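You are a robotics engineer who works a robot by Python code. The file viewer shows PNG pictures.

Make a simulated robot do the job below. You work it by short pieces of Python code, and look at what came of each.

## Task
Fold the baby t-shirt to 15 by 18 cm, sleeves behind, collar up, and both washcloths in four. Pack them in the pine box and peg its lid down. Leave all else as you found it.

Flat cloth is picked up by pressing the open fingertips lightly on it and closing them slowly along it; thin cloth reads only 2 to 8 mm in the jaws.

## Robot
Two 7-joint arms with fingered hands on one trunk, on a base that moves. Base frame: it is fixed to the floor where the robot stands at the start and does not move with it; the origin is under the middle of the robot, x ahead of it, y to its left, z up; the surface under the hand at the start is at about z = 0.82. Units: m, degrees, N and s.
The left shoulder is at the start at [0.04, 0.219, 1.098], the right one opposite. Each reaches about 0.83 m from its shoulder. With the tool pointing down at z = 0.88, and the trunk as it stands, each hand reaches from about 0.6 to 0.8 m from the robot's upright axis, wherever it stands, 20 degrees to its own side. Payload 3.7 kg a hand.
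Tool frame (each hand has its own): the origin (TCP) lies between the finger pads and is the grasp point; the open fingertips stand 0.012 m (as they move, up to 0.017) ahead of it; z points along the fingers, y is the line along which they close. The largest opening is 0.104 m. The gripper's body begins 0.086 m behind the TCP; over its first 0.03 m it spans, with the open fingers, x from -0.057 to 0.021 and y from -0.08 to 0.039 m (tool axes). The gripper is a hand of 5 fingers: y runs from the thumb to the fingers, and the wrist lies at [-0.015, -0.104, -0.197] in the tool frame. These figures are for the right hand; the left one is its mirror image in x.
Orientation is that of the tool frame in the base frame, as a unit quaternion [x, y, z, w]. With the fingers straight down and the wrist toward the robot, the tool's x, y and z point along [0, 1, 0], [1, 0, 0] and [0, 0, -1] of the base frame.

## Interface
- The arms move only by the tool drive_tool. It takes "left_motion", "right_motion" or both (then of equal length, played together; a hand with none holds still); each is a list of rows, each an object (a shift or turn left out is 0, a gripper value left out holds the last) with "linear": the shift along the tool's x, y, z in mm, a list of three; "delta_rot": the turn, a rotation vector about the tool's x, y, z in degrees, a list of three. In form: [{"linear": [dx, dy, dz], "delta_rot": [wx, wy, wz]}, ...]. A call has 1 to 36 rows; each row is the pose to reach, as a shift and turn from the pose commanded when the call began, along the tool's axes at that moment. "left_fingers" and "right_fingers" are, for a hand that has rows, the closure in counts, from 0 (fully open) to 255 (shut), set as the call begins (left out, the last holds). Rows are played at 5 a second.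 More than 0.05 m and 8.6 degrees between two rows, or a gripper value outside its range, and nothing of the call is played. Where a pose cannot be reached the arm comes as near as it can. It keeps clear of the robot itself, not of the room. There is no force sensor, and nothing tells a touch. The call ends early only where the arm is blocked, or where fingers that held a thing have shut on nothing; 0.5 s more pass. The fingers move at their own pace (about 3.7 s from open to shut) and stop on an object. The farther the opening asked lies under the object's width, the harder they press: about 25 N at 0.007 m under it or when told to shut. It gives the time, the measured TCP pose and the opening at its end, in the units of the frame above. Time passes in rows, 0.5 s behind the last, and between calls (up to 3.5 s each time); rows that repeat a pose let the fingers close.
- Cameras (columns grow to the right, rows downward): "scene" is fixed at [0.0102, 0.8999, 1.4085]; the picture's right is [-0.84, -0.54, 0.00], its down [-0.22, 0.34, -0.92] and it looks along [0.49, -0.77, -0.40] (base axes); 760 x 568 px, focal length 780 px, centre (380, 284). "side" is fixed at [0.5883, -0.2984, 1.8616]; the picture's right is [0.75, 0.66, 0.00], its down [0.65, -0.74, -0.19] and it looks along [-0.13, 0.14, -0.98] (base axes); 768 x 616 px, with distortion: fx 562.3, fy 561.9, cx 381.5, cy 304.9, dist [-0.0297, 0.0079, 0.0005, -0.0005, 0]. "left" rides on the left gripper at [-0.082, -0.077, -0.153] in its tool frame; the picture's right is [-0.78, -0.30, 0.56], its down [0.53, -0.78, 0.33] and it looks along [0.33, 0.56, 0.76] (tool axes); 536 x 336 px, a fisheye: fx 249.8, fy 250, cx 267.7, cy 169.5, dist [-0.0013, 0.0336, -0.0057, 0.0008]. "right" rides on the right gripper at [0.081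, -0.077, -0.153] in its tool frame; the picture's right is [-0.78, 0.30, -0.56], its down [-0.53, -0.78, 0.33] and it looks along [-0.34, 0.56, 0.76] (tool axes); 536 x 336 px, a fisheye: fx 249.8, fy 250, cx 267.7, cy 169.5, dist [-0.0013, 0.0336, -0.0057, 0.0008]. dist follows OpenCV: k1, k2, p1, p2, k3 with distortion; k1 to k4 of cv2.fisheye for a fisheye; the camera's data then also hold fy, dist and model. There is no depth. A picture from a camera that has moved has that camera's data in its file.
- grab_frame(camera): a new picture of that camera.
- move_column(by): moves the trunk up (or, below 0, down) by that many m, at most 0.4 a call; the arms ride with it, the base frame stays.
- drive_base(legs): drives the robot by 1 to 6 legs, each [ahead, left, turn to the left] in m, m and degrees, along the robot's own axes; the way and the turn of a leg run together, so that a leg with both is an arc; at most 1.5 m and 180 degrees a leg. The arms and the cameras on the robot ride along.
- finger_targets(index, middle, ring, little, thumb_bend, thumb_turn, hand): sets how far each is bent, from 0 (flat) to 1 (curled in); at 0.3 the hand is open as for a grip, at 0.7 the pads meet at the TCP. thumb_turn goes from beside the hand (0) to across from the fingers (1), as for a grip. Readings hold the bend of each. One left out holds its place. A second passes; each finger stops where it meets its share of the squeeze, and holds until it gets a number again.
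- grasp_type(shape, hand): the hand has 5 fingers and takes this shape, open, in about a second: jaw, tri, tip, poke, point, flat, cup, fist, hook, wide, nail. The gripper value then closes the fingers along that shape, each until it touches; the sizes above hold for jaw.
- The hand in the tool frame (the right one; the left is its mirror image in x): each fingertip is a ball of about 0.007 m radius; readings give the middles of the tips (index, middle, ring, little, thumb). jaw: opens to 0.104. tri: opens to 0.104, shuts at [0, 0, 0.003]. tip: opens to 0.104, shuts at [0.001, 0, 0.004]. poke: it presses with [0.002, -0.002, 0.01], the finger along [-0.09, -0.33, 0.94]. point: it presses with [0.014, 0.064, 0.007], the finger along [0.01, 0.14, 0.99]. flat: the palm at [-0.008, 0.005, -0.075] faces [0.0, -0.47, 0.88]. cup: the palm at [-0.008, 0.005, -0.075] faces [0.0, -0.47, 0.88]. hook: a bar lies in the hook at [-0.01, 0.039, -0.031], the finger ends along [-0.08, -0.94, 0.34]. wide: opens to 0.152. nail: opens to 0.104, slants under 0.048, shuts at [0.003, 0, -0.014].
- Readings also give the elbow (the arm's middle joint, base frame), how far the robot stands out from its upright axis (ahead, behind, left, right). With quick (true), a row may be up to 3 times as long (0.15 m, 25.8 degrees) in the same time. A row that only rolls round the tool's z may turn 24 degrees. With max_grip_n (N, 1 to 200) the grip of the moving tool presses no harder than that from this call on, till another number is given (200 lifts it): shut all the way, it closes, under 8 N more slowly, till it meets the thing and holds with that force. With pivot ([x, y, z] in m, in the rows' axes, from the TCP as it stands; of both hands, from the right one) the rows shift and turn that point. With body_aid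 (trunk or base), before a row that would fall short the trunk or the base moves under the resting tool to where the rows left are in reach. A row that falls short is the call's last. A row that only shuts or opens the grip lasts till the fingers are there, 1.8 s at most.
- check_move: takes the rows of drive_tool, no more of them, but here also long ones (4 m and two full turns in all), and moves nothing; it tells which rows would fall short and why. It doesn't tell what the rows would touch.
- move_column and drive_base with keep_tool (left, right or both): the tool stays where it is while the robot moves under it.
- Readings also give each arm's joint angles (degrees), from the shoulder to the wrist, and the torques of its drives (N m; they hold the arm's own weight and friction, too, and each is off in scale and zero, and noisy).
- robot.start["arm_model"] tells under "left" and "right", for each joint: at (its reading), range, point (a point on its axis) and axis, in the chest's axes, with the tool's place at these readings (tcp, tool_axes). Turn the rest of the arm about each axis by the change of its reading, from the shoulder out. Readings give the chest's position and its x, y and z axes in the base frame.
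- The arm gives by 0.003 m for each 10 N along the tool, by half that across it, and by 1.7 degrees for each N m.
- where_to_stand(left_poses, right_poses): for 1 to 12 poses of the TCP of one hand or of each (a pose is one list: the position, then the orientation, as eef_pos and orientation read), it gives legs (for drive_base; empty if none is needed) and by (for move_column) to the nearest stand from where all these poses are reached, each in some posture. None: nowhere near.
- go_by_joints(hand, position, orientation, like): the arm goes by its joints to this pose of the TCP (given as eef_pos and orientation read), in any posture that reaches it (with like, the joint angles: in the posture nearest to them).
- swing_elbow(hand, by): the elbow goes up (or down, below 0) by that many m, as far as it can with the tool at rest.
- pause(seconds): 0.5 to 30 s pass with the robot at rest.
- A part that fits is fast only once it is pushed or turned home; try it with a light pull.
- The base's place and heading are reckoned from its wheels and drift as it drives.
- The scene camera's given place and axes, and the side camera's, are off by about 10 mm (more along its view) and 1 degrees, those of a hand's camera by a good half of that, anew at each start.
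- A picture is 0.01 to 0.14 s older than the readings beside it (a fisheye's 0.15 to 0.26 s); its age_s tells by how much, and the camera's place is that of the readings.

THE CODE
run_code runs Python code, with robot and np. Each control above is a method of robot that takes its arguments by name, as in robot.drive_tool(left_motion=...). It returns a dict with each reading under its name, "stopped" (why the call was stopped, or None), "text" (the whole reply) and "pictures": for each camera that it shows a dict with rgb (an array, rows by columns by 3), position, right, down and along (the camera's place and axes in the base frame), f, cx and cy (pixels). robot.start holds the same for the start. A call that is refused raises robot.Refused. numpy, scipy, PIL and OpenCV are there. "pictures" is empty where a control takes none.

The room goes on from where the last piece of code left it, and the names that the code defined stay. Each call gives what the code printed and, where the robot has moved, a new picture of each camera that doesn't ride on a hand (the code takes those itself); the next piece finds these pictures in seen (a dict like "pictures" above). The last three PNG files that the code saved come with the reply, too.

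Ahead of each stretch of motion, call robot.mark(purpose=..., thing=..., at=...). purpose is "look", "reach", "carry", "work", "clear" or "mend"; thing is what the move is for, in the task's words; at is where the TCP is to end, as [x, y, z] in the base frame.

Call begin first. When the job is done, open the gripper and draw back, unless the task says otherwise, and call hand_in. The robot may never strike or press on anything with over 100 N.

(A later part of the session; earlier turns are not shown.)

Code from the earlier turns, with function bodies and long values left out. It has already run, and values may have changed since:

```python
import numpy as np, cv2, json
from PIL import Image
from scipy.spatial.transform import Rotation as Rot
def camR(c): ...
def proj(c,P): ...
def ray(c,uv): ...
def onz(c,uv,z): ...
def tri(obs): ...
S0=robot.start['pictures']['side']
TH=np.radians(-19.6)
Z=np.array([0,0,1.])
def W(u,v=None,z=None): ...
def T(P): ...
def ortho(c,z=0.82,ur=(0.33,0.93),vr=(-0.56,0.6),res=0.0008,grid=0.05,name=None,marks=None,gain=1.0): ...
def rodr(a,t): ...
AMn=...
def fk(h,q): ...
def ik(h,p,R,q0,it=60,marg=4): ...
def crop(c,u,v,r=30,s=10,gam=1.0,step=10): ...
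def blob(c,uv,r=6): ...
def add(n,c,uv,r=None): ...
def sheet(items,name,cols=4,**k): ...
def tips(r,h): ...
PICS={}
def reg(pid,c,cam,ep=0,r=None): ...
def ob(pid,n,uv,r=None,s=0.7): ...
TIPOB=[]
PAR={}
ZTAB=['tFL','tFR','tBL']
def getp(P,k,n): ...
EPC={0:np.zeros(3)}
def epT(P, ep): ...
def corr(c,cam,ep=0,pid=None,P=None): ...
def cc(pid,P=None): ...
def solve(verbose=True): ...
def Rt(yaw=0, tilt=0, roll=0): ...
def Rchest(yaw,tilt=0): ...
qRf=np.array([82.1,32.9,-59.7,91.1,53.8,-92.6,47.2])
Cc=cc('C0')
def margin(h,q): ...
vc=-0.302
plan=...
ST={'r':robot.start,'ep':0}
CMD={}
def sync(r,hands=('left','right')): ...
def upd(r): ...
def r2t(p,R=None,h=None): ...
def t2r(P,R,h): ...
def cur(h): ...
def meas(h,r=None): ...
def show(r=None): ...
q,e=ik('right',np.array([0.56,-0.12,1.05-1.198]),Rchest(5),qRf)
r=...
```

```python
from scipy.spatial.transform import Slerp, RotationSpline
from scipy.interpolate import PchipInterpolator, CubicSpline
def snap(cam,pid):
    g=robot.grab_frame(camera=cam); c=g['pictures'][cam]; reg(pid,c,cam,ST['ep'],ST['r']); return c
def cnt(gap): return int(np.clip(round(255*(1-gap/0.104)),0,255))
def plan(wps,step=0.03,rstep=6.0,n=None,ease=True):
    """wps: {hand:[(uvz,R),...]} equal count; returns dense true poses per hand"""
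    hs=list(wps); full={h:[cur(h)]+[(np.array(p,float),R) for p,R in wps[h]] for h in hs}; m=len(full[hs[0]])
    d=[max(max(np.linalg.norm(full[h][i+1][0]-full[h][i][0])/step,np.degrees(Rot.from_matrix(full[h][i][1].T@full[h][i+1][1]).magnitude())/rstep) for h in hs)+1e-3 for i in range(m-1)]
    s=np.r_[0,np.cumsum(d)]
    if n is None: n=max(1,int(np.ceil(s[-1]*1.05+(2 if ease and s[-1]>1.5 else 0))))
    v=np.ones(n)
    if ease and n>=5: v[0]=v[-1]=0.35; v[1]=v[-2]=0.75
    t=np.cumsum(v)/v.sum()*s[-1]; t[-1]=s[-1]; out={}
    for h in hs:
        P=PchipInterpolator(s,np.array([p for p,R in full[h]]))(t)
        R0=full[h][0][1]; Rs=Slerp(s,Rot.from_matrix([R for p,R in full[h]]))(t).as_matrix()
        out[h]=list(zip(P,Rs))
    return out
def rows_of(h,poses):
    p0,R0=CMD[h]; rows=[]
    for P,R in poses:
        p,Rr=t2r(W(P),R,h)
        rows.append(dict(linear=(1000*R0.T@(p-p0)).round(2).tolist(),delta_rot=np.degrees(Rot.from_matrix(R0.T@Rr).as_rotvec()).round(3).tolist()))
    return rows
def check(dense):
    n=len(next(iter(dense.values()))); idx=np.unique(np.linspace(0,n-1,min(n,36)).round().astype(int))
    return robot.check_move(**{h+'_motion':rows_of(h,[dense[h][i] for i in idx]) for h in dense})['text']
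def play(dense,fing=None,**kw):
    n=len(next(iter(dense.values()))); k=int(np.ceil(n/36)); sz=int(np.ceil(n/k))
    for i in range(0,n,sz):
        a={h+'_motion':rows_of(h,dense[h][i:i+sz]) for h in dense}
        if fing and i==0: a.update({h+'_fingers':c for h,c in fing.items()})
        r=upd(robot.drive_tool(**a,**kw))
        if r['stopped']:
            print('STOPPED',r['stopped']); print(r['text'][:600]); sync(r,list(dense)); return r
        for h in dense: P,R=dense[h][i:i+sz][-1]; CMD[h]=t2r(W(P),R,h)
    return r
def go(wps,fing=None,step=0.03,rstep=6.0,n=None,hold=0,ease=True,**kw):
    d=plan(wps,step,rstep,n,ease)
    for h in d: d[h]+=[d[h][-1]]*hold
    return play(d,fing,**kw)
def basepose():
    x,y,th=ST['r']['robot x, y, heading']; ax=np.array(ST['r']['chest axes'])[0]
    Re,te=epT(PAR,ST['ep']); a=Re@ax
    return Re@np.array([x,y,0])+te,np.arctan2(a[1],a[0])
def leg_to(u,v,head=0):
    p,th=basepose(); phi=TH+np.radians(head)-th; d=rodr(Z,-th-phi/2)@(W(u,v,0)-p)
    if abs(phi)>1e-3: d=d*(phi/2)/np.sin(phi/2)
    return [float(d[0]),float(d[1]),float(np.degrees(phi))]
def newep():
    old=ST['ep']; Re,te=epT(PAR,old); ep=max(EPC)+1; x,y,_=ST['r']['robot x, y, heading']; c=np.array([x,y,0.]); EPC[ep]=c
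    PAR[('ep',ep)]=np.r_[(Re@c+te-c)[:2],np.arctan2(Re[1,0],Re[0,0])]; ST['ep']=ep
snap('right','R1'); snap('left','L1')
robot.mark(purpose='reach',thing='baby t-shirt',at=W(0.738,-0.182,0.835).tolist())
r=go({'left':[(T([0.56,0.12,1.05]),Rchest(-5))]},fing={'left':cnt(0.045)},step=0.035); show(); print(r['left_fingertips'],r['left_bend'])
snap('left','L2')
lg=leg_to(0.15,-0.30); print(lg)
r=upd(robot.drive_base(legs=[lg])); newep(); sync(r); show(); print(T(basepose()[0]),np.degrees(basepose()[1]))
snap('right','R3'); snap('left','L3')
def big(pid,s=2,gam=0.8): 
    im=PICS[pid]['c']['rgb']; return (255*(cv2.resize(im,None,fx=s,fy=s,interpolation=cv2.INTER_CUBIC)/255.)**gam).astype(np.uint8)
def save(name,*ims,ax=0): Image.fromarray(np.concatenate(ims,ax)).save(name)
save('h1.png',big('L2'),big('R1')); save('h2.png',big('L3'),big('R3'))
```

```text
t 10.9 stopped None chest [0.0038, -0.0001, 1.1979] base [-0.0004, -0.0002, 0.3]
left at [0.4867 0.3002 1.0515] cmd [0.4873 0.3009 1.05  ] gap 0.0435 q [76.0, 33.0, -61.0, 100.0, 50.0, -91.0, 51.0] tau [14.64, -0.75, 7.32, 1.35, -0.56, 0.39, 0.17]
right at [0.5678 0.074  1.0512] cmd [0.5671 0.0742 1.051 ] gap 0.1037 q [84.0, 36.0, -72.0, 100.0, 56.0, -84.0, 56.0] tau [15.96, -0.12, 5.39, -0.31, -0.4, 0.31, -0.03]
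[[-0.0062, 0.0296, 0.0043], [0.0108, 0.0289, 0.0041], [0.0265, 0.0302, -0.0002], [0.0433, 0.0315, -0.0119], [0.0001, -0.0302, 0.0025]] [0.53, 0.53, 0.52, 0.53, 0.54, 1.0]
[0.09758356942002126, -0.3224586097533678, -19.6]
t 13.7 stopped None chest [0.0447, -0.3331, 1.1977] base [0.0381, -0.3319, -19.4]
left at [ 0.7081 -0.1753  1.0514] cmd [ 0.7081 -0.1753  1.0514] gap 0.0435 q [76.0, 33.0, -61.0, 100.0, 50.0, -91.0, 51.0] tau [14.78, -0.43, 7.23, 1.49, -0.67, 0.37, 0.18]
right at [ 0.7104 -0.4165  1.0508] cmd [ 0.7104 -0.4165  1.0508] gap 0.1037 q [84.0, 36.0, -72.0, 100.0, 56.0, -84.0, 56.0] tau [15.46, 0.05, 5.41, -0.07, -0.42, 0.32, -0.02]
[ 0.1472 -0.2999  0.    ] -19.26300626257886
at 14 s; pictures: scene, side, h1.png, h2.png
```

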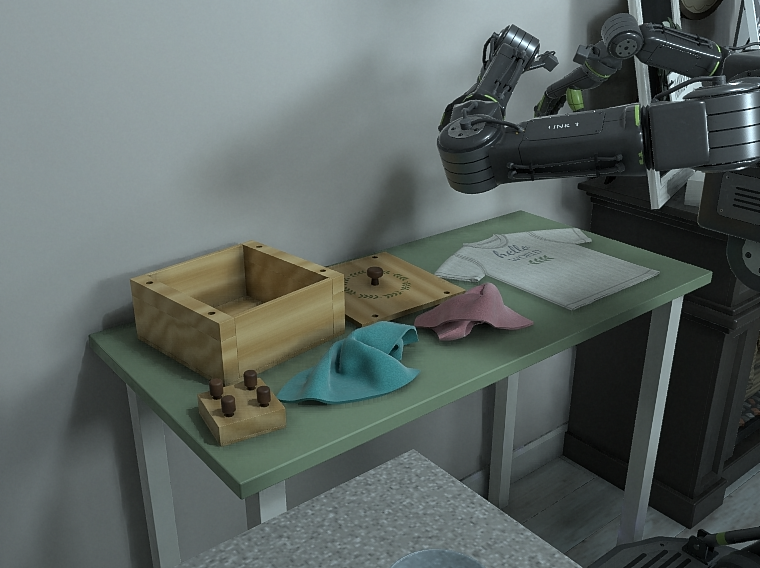

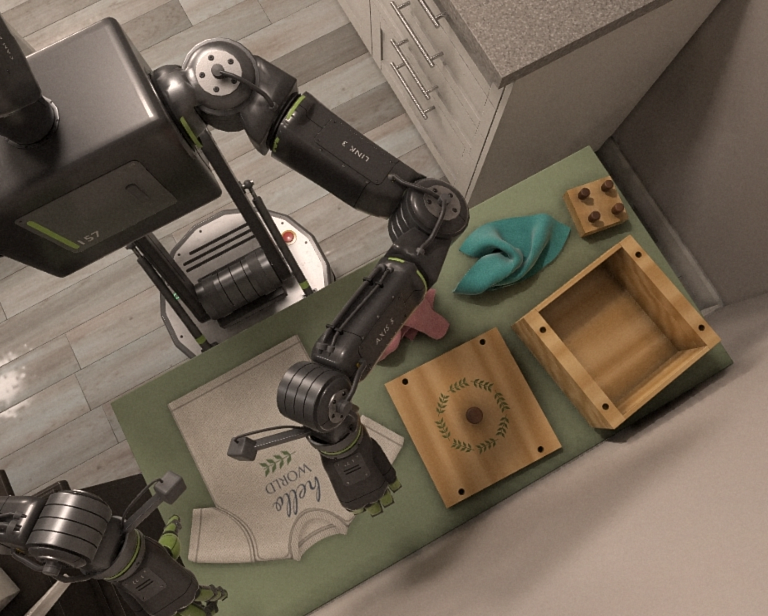

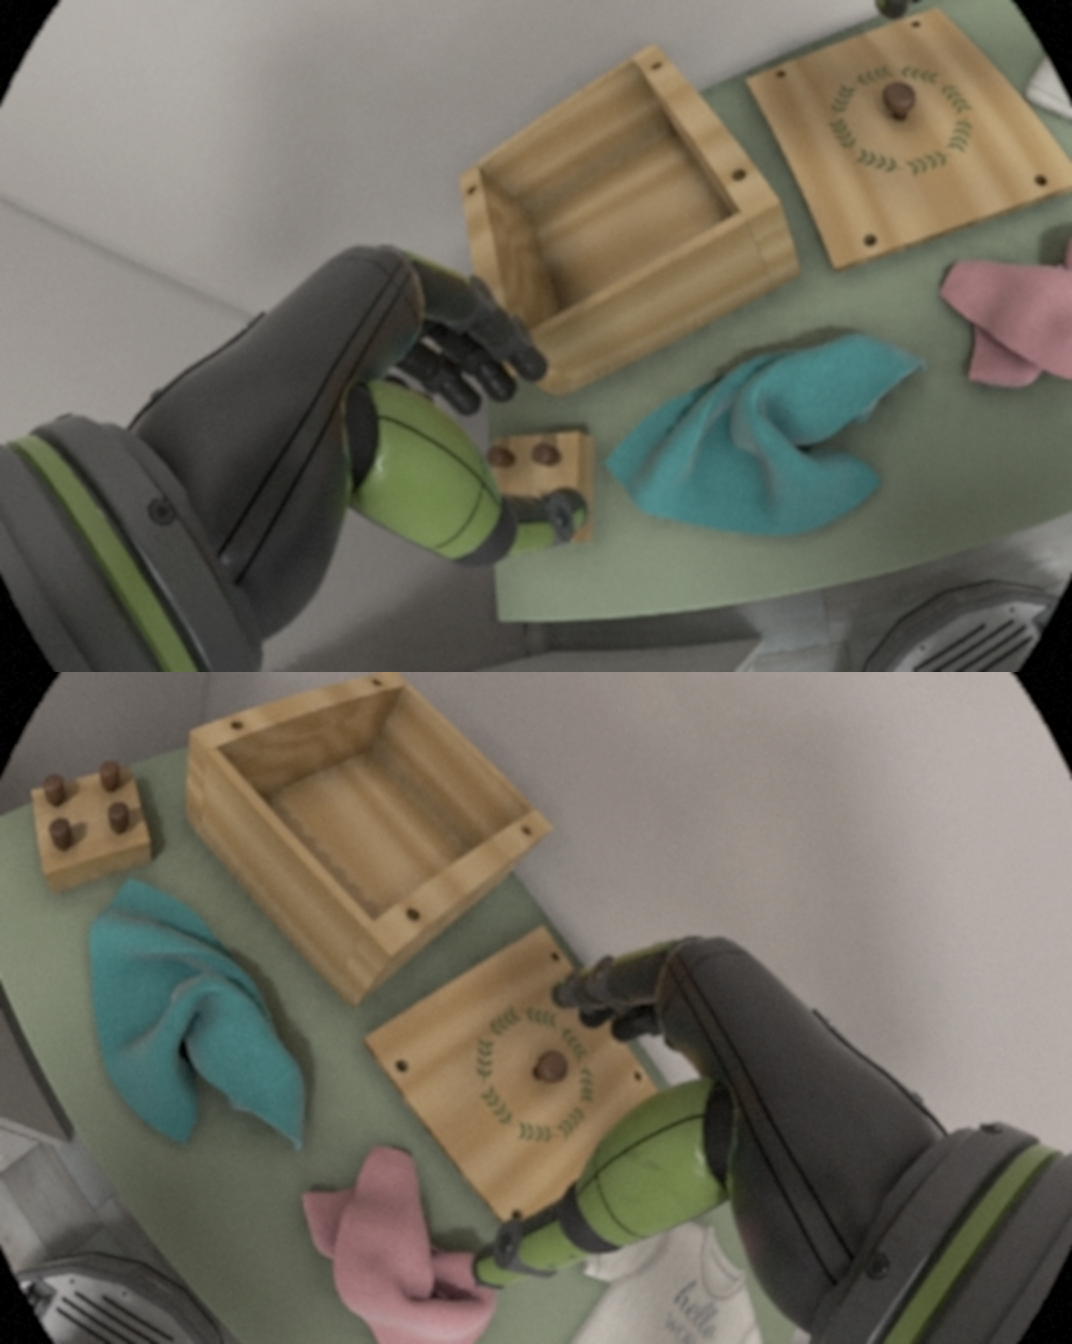

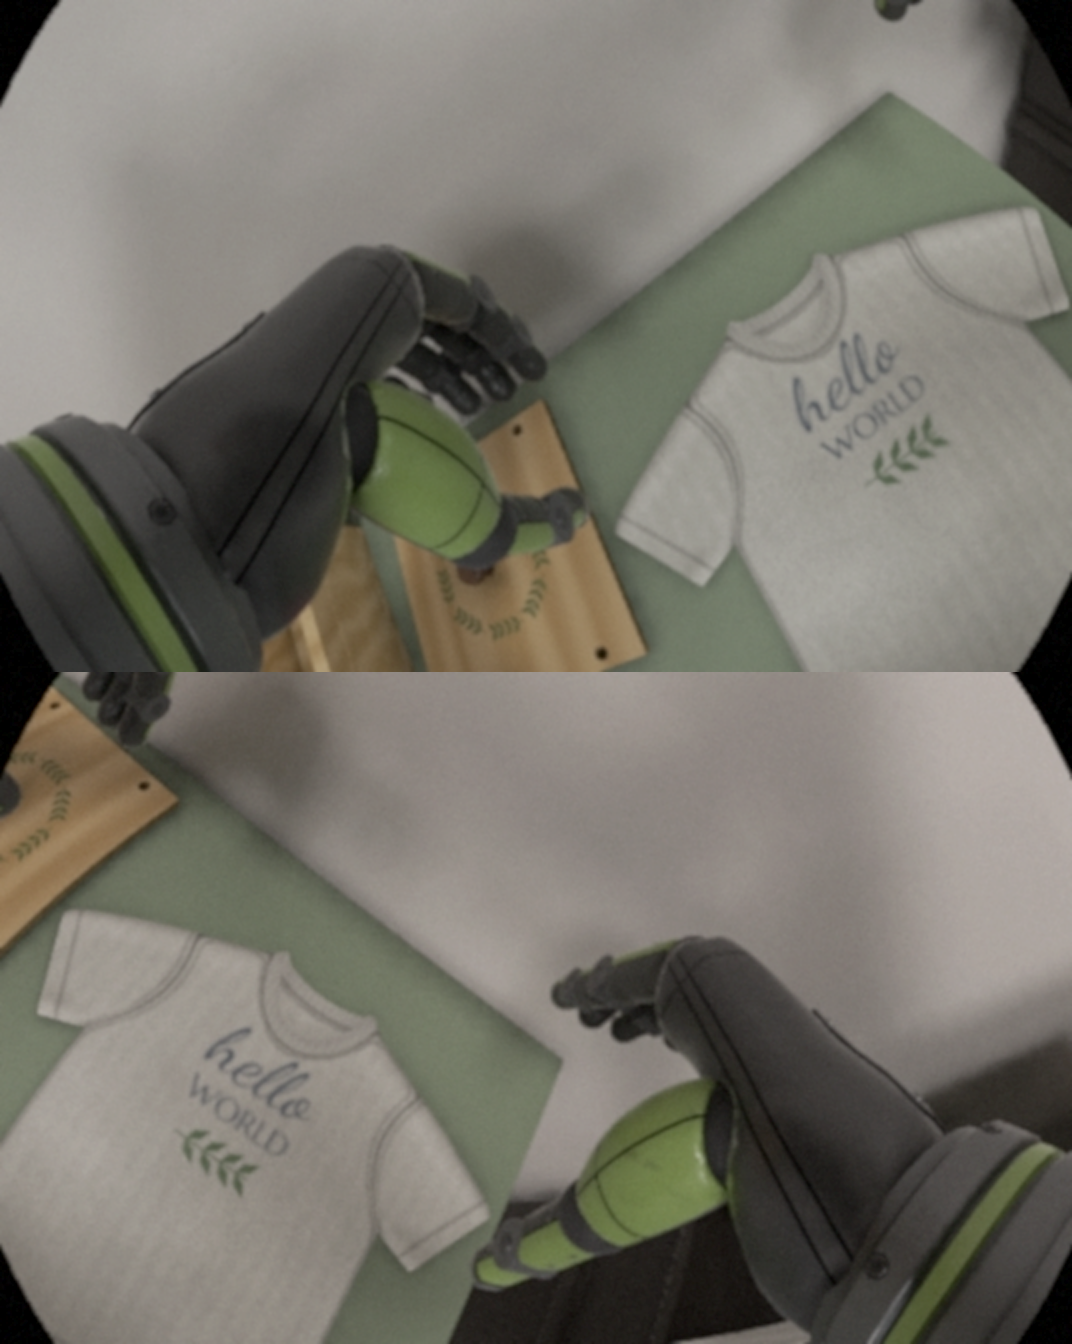

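```python
reg('S3',seen['side'],'side'); reg('C3',seen['scene'],'scene')
def auto(pid,names,r=5):
    c=cc(pid); out={}
    for n in names:
        uv=proj(c,PAR[('pt',n)]); b=ob(pid,n,uv,r); out[n]=np.round(b-uv,1).tolist()
    print(pid,out)
ob('S3','lNL',(483,342),5); ob('C3','bNR',(323,269),3)
for n,uv in dict(bFL=(235.5,95),bFR=(328,32.5),bNR=(369,87),lFL=(390,37),lFR=(457.5,12),lNL=(434.5,120),lNR=(520.5,90)).items(): ob('L2',n,uv,4 if n not in('bNR','lNL','lNR') else 6)
for n,uv in dict(bNL=(118,26),bFR=(263,79),bNR=(206,121),lFL=(277,142),lNL=(200.5,196.5),lFR=(318.5,202)).items(): ob('R1',n,uv,4 if n not in('bNR','lNL') else 6)
ob('L3','lFR',(258,214.5),5); ob('L3','lNR',(300.5,326.5),6); ob('R3','lFL',(27.5,16.5),4); ob('R3','lFR',(71.5,56.5),4)
sheet([(S0,403,438),(S0,362,415),(S0,188,560),(S0,193,509),(PICS['L3']['c'],308,267),(PICS['L3']['c'],353,292),(PICS['L3']['c'],517,104),(PICS['L3']['c'],444,46),(PICS['R3']['c'],33,119),(PICS['R3']['c'],19,171),(PICS['R3']['c'],244,272),(PICS['R3']['c'],205,299),(PICS['R3']['c'],281,194),(PICS['C3']['c'],521,211),(PICS['L3']['c'],264,183),(PICS['L3']['c'],286,258)],'k.png',r=12,s=14,gam=0.8,step=5)
```

```text
at 14 s; pictures: k.png
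```

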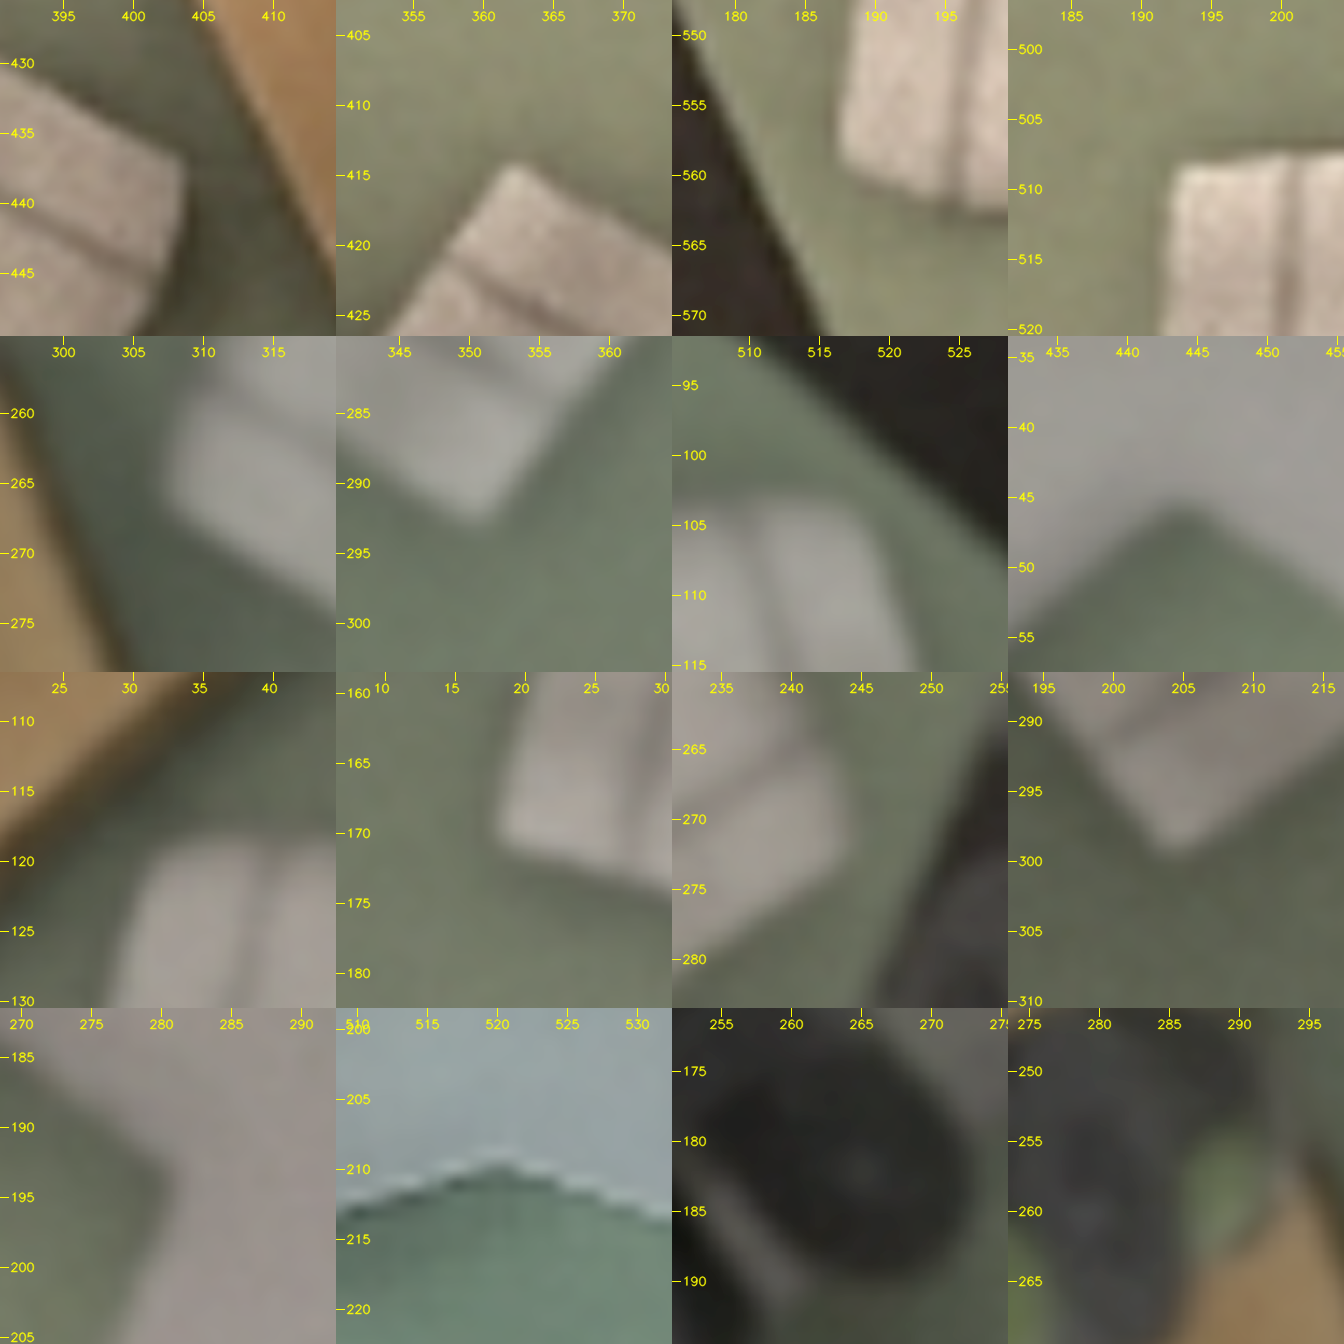

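```python
for pid,n,uv in [('S0','sLt',(404,436.7)),('S0','sLb',(362.2,413.7)),('S0','sRt',(187.3,558.8)),('S0','sRb',(192.4,508.2)),('L3','sLt',(306.8,266.7)),('L3','sLb',(351,293.3)),('L3','sRt',(517.7,103.8)),('L3','tBR',(444,45)),('R3','sLt',(31.7,119.3)),('R3','sLb',(17.8,171)),('R3','sRt',(244.3,272.7)),('R3','sRb',(204.3,300.2)),('R3','tBR',(281.3,193.5)),('C3','tBR',(520.3,209.8))]: ob(pid,n,uv,s=0.9)
TIPOB.append(('L3',ST['r'],'left',0,np.array([265.3,182.3]),1.0,1,'L3'))
ZTAB.append('tBR')
solve(); show()
for h in('left','right'): print(T(r2t(tips(ST['r'],h))))
```

```text
cost 14.935504989644542 [('L0', 'tFL', [0.9, 2.7]), ('R0', 'right4', [0.4, -1.6])]
('cam', 'side') [-3.5  1.   3.3] [-0.69 -0.73 -0.18]
('cam', 'scene') [3.  5.7 4. ] [0.3  0.59 0.29]
('cam', 'left') [ 1.8 -0.3  2.4] [-0.05 -0.73 -0.36]
('arm', 'left') [ 0.0008  0.0005 -0.0011]
('cam', 'right') [-2.  -5.2 -1.5] [-0.21  0.16  0.91]
('arm', 'right') [-0.0005 -0.0002  0.002 ]
('ep', 1) [ 0.0003  0.0061 -0.004 ]
bFL [0.7899 0.4375 0.9248]
bFR [0.8219 0.2248 0.9248]
bNL [0.6322 0.4136 0.9249]
bNR [0.6647 0.2009 0.9248]
hemR [ 0.4547 -0.4381  0.8255]
lFL [0.8459 0.1148 0.8328]
lFR [ 0.8411 -0.0449  0.8328]
lNL [0.6311 0.1207 0.8328]
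lNR [ 0.6261 -0.0389  0.8328]
sLb [ 0.6399 -0.1338  0.8234]
sLt [ 0.7123 -0.0871  0.8223]
sRb [ 0.6416 -0.4717  0.8369]
sRt [ 0.7136 -0.5193  0.8271]
tBL [0.8892 0.5114 0.8188]
tBR [ 0.8934 -0.5303  0.819 ]
tFL [0.3953 0.5095 0.8191]
tFR [ 0.3991 -0.5315  0.819 ]
t 13.7 stopped None chest [0.0447, -0.3331, 1.1977] base [0.0381, -0.3319, -19.4]
left at [ 0.707  -0.1715  1.0507] cmd [ 0.707  -0.1715  1.0507] gap 0.0435 q [76.0, 33.0, -61.0, 100.0, 50.0, -91.0, 51.0] tau [14.78, -0.43, 7.23, 1.49, -0.67, 0.37, 0.18]
right at [ 0.7081 -0.413   1.0516] cmd [ 0.7081 -0.413   1.0516] gap 0.1037 q [84.0, 36.0, -72.0, 100.0, 56.0, -84.0, 56.0] tau [15.46, 0.05, 5.41, -0.07, -0.42, 0.32, -0.02]
Traceback (most recent call last):
  File "code14", line 6, in <module>
    for h in('left','right'): print(T(r2t(tips(ST['r'],h))))
                                      ~~~^^^^^^^^^^^^^^^^^
  File "code11", line 7, in r2t
    Re,te=epT(PAR,ST['ep']); P=Re@(p+(PAR[('arm',h)] if h else 0))+te
                               ~~^^~~~~~~~~~~~~~~~~~~~~~~~~~~~~~~~
ValueError: matmul: Input operand 1 has a mismatch in its core dimension 0, with gufunc signature (n?,k),(k,m?)->(n?,m?) (size 5 is different from 3)
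at 14 s; pictures: none, as the robot has not moved
```

```python
def ttips(h,r=None):
    r=r or ST['r']; return np.array([T(r2t(p,None,h)) for p in tips(r,h)])
def tauF(h,r,r0):
    q=r[h+'_joint angles']; P,Rc,pts,axs=fk(h,q); J=np.cross(axs,P-pts).T
    dt=np.array(r[h+'_joint torques'])-np.array(r0[h+'_joint torques'])
    return -np.linalg.lstsq(J.T,dt,rcond=None)[0]
vc=-0.303
robot.mark(purpose='reach',thing='baby t-shirt',at=W(0.731,vc-0.118,0.83).tolist())
r=go({'left':[((0.731,vc+0.118,0.87),Rt(-3)),((0.731,vc+0.118,0.843),Rt(-3))],'right':[((0.731,vc-0.118,0.87),Rt(3)),((0.731,vc-0.118,0.843),Rt(3))]},fing={'right':cnt(0.045)},step=0.022); show(); rfree=r
for h in('left','right'): print(ttips(h))
snap('left','L4'); snap('right','R4'); save('h1.png',big('L4'),big('R4'))
```

```text
t 16.8 stopped None chest [0.0443, -0.3322, 1.1975] base [0.0381, -0.332, -19.4]
left at [ 0.7308 -0.1847  0.8429] cmd [ 0.731 -0.185  0.843] gap 0.0435 q [57.0, 28.0, -70.0, 86.0, 32.0, -68.0, 56.0] tau [14.36, -0.37, 7.09, 2.96, -0.6, 0.39, 0.16]
right at [ 0.7308 -0.4203  0.8429] cmd [ 0.731 -0.421  0.843] gap 0.0451 q [64.0, 32.0, -80.0, 87.0, 36.0, -63.0, 60.0] tau [15.74, 0.29, 4.93, 1.19, -0.41, 0.18, -0.02]
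[[ 0.76   -0.1925  0.8385]
 [ 0.7602 -0.1755  0.8386]
 [ 0.7624 -0.1598  0.8429]
 [ 0.7646 -0.1431  0.8545]
 [ 0.7006 -0.183   0.8405]]
[[ 0.761  -0.4125  0.8385]
 [ 0.7613 -0.4296  0.8382]
 [ 0.7621 -0.4459  0.8424]
 [ 0.7655 -0.461   0.8545]
 [ 0.7011 -0.4214  0.8398]]
at 17 s; pictures: scene, side, h1.png
```

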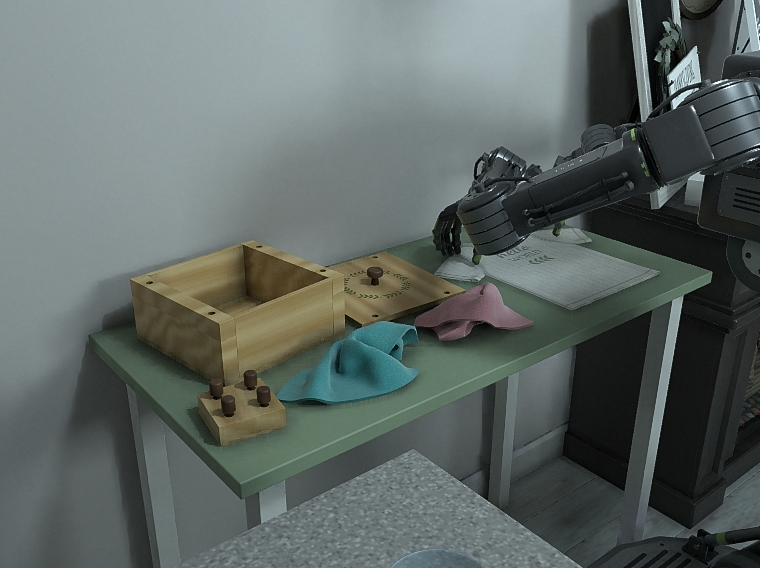

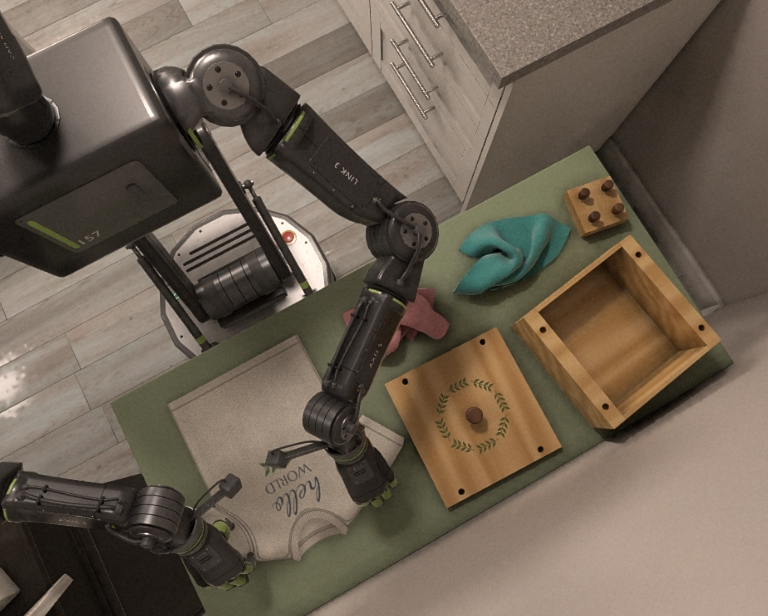

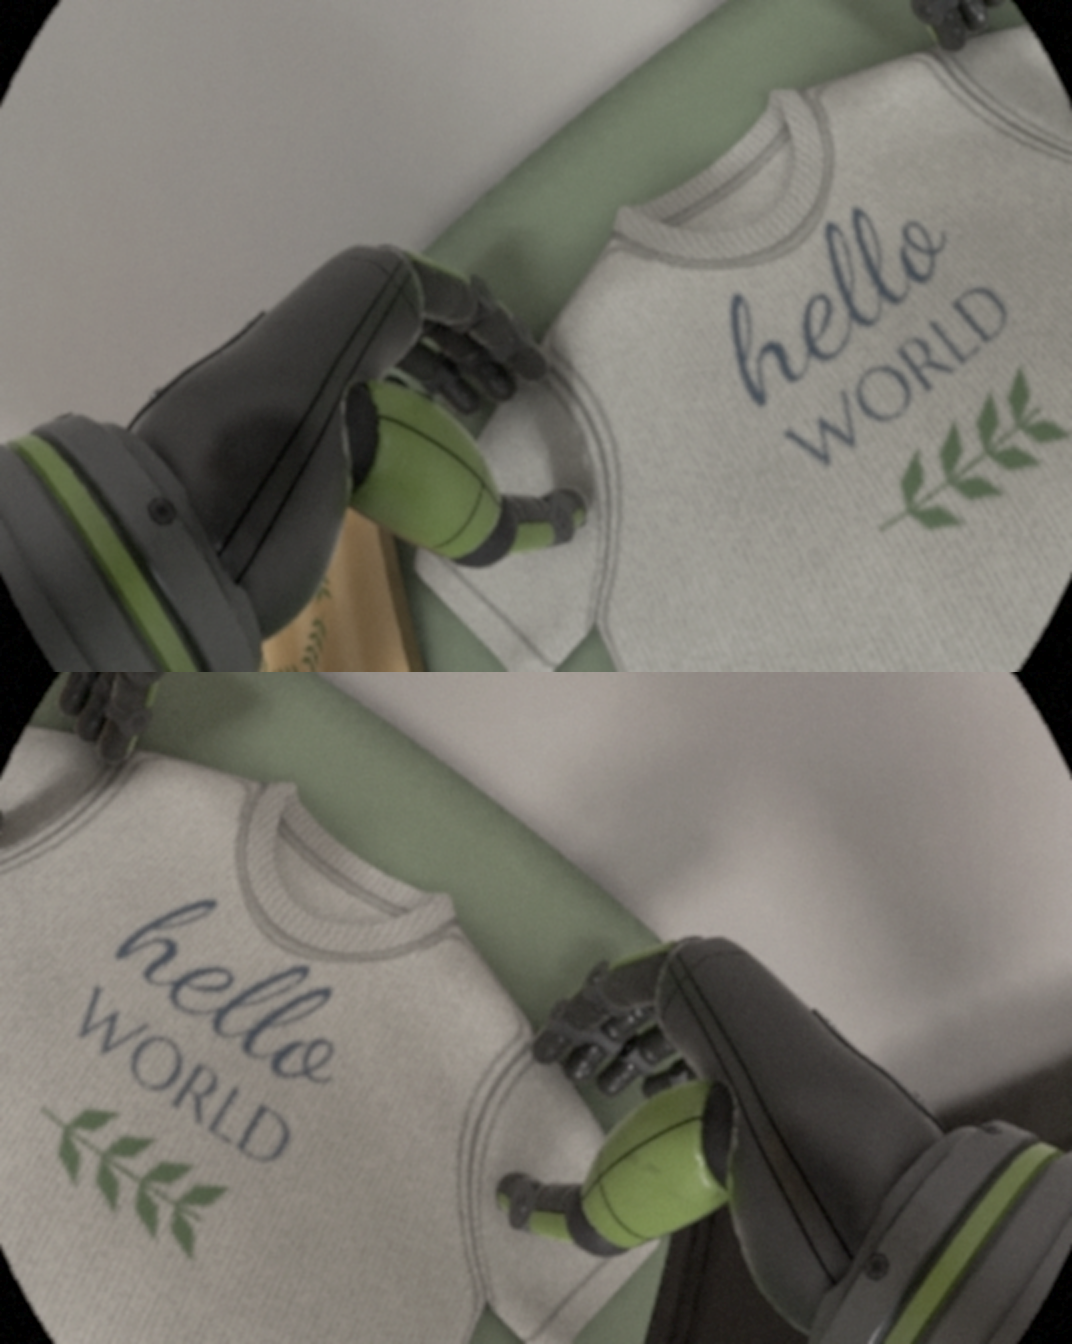

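```python
r=go({'left':[((0.730,vc+0.117,0.830),Rt(-3,1.5))],'right':[((0.730,vc-0.117,0.830),Rt(3,1.5))]},n=3); show()
for h in('left','right'): print(ttips(h),tauF(h,r,rfree),r[h+'_bend'])
snap('left','L5'); snap('right','R5'); save('h1.png',big('L5'),big('R5'))
```

```text
t 17.8 stopped None chest [0.0425, -0.3312, 1.1976] base [0.0381, -0.3319, -19.3]
left at [ 0.7296 -0.1858  0.8361] cmd [ 0.73  -0.186  0.83 ] gap 0.0439 q [56.0, 28.0, -70.0, 87.0, 29.0, -67.0, 57.0] tau [9.1, -0.23, 3.55, 0.82, 0.01, 0.0, 0.05]
right at [ 0.7292 -0.4193  0.8331] cmd [ 0.73 -0.42  0.83] gap 0.0451 q [62.0, 32.0, -80.0, 87.0, 33.0, -61.0, 62.0] tau [13.44, 0.54, 3.61, 0.94, -0.01, 0.1, -0.14]
[[ 0.7589 -0.1936  0.8326]
 [ 0.7591 -0.1766  0.8327]
 [ 0.7612 -0.161   0.8371]
 [ 0.763  -0.1443  0.8488]
 [ 0.7    -0.1828  0.832 ]] [-2.5336  1.2724 11.6284] [0.53, 0.53, 0.52, 0.53, 0.54, 1.0]
[[ 0.7595 -0.4114  0.8296]
 [ 0.7598 -0.4285  0.8293]
 [ 0.7604 -0.4449  0.8334]
 [ 0.7635 -0.4601  0.8455]
 [ 0.6997 -0.4207  0.8294]] [0.9958 0.1143 3.3682] [0.53, 0.53, 0.52, 0.53, 0.52, 1.0]
at 18 s; pictures: scene, side, h1.png
```

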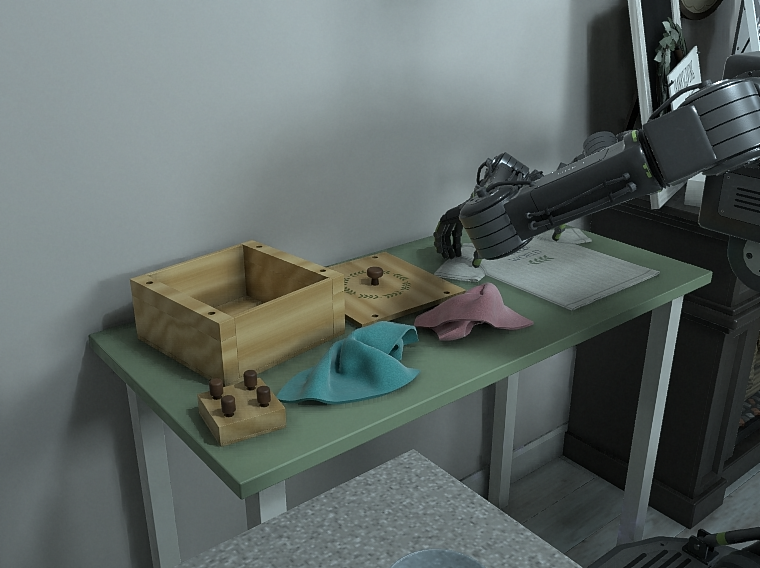

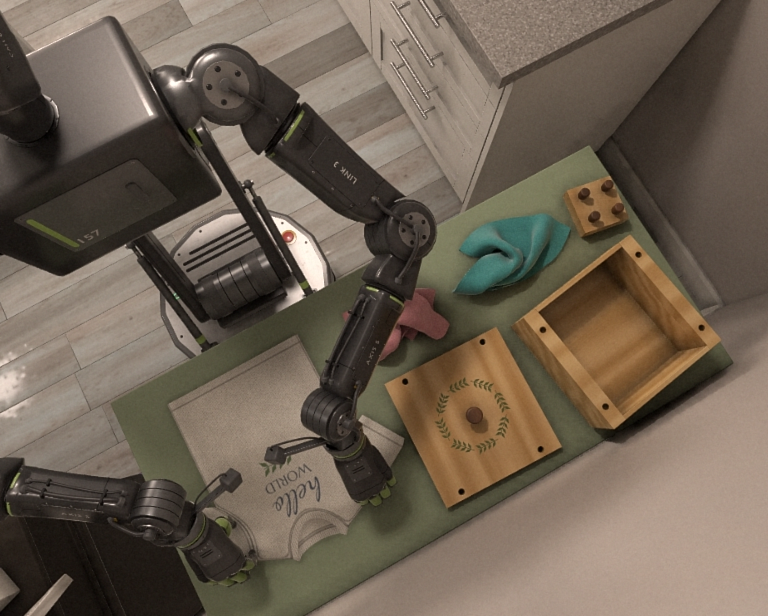

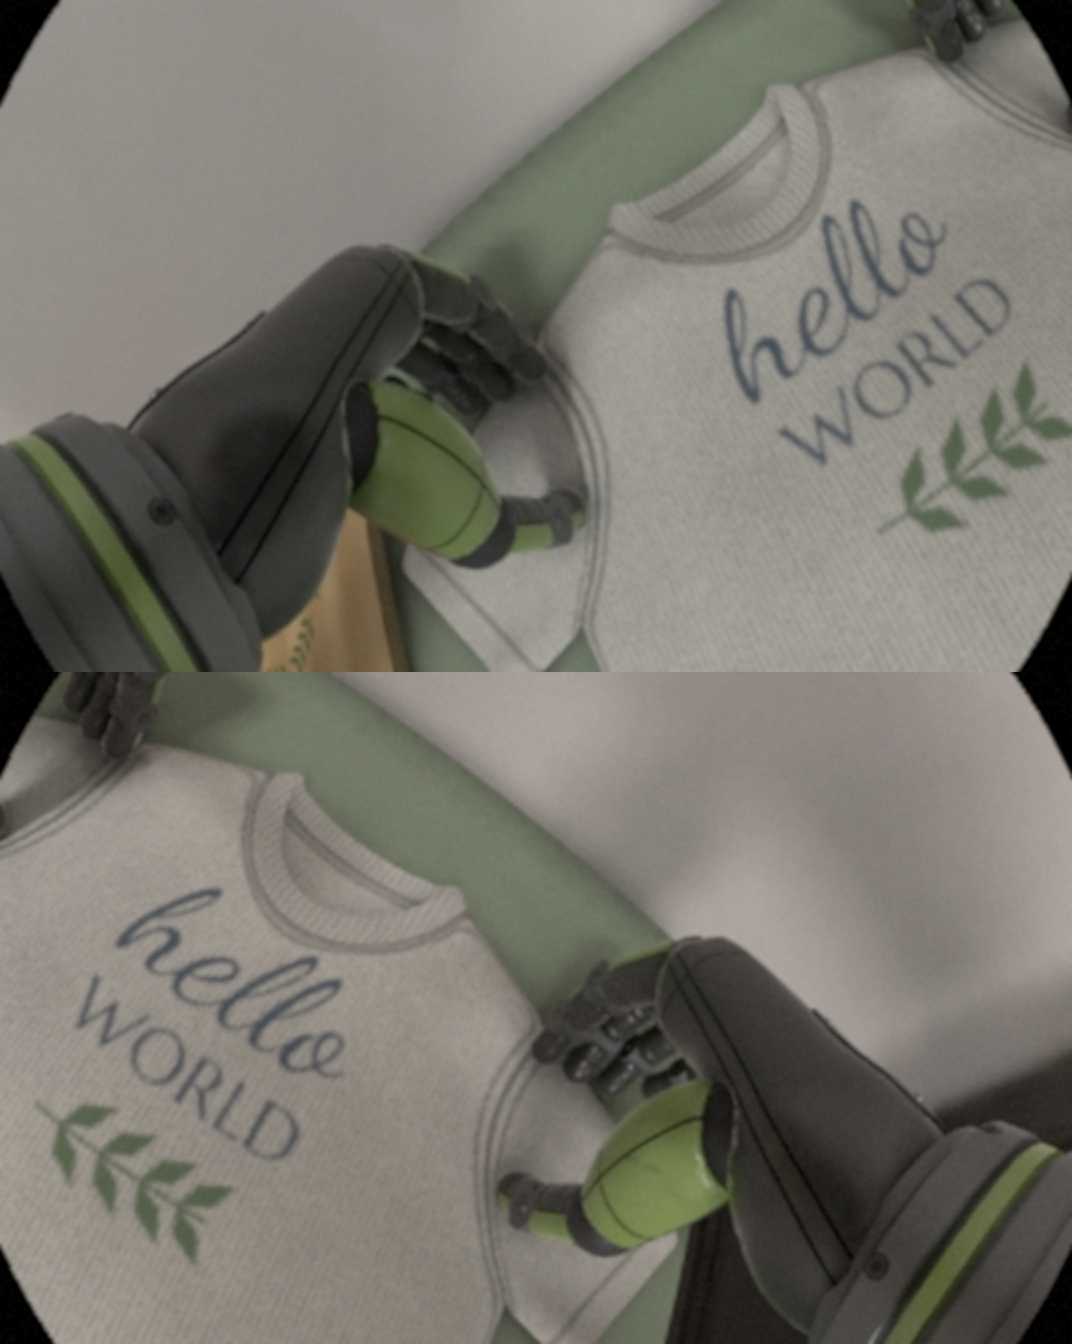

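```python
r=go({'left':[((0.730,vc+0.117,0.8325),Rt(-3,1.5))],'right':[((0.730,vc-0.117,0.830),Rt(3,1.5))]},n=1,hold=8,fing={'left':255,'right':255}); show()
for h in('left','right'): print(ttips(h),tauF(h,r,rfree),r[h+'_bend'])
snap('left','L6'); snap('right','R6'); save('h1.png',big('L6'),big('R6'))
```

```text
t 20.0 stopped None chest [0.0433, -0.3316, 1.1974] base [0.0382, -0.332, -19.3]
left at [ 0.7309 -0.1859  0.8363] cmd [ 0.73   -0.186   0.8325] gap 0.0083 q [56.0, 28.0, -70.0, 87.0, 29.0, -67.0, 57.0] tau [11.05, 0.05, 5.12, 1.9, -0.29, 0.06, 0.1]
right at [ 0.73   -0.4188  0.8332] cmd [ 0.73 -0.42  0.83] gap 0.0087 q [62.0, 32.0, -80.0, 87.0, 33.0, -61.0, 62.0] tau [13.38, 0.93, 3.22, 0.78, -0.01, -0.07, -0.11]
[[ 0.7304 -0.1919  0.8333]
 [ 0.7356 -0.1755  0.833 ]
 [ 0.7317 -0.1597  0.8351]
 [ 0.7345 -0.1434  0.848 ]
 [ 0.7043 -0.1853  0.8317]] [-0.1459  0.0315  6.0713] [0.71, 0.71, 0.72, 0.72, 0.58, 1.0]
[[ 0.7299 -0.4132  0.8306]
 [ 0.7323 -0.4296  0.8293]
 [ 0.7316 -0.4469  0.8329]
 [ 0.7328 -0.4604  0.8454]
 [ 0.7051 -0.42    0.8296]] [1.4408 0.7877 3.4423] [0.71, 0.71, 0.72, 0.72, 0.58, 1.0]
at 20 s; pictures: scene, side, h1.png
```

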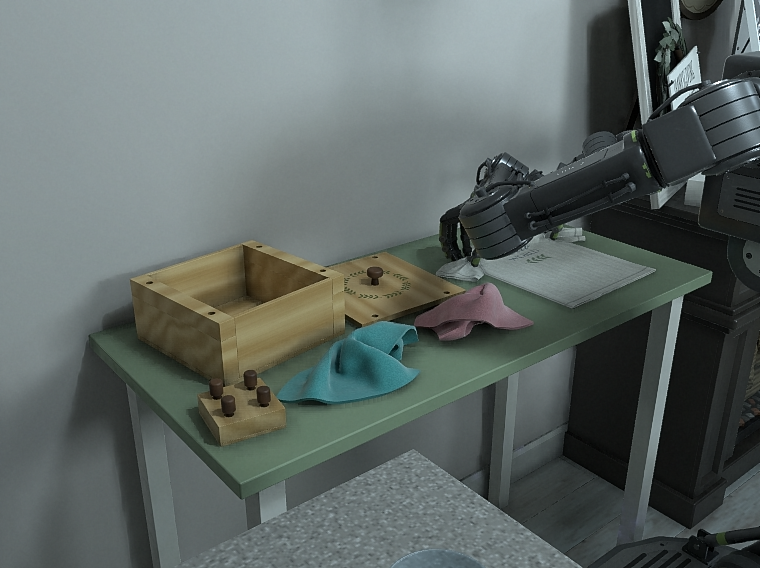

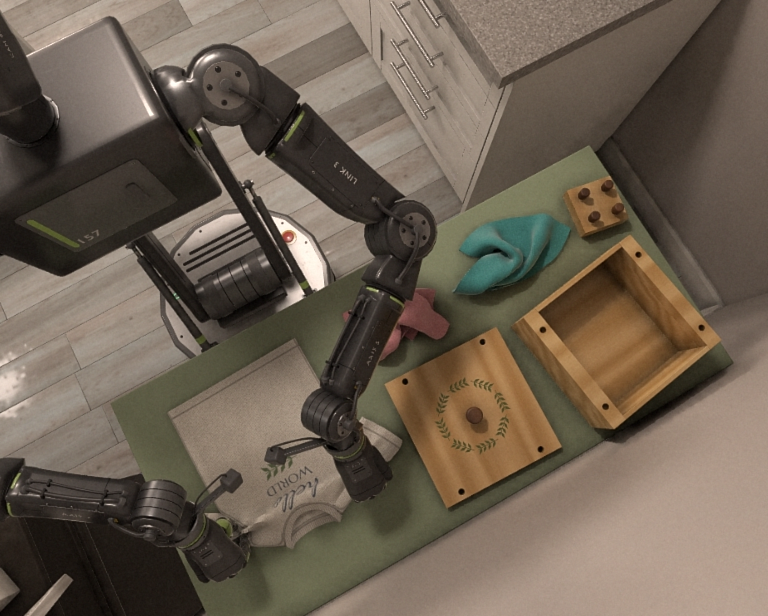

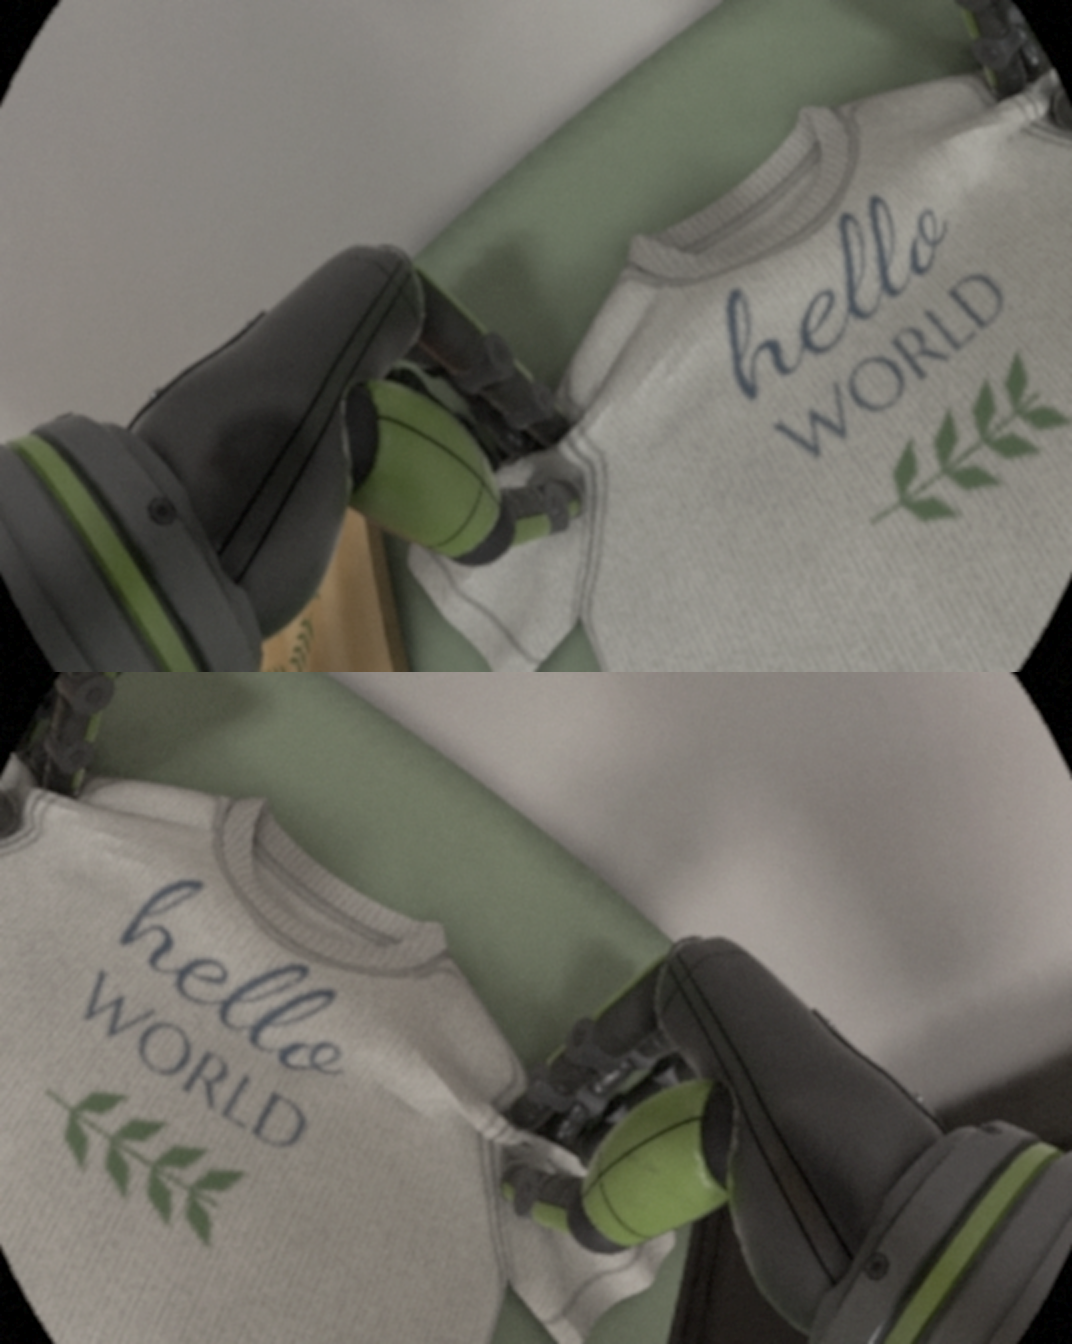

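```python
robot.mark(purpose='work',thing='baby t-shirt',at=W(0.49,vc-0.117,0.84).tolist())
def both(u,z,dv=0.117,yaw=3,tilt=1.5,v0=None):
    v0=vc if v0 is None else v0
    return {'left':((u,v0+dv,z),Rt(-yaw,tilt)),'right':((u,v0-dv,z),Rt(yaw,tilt))}
def seq(*ws): return {h:[w[h] for w in ws] for h in ws[0]}
r=go(seq(both(0.73,0.86),both(0.735,0.96,tilt=5)),step=0.016); show()
for h in('left','right'): print(r[h+'_bend'])
snap('left','L7'); snap('right','R7'); save('h1.png',big('L7'),big('R7'))
```

```text
t 22.9 stopped None chest [0.0446, -0.3322, 1.1972] base [0.0381, -0.3319, -19.4]
left at [ 0.7351 -0.1853  0.9604] cmd [ 0.735 -0.186  0.96 ] gap 0.0 q [66.0, 30.0, -65.0, 97.0, 36.0, -79.0, 56.0] tau [14.07, 0.08, 7.44, 2.24, -0.81, 0.46, 0.15]
right at [ 0.7352 -0.4192  0.9604] cmd [ 0.735 -0.42   0.96 ] gap 0.0 q [74.0, 36.0, -77.0, 98.0, 41.0, -73.0, 61.0] tau [15.72, 0.91, 5.19, 0.61, -0.47, 0.15, -0.03]
[0.71, 0.73, 0.72, 0.72, 0.64, 1.0]
[0.71, 0.71, 0.72, 0.72, 0.63, 1.0]
at 23 s; pictures: scene, side, h1.png
```

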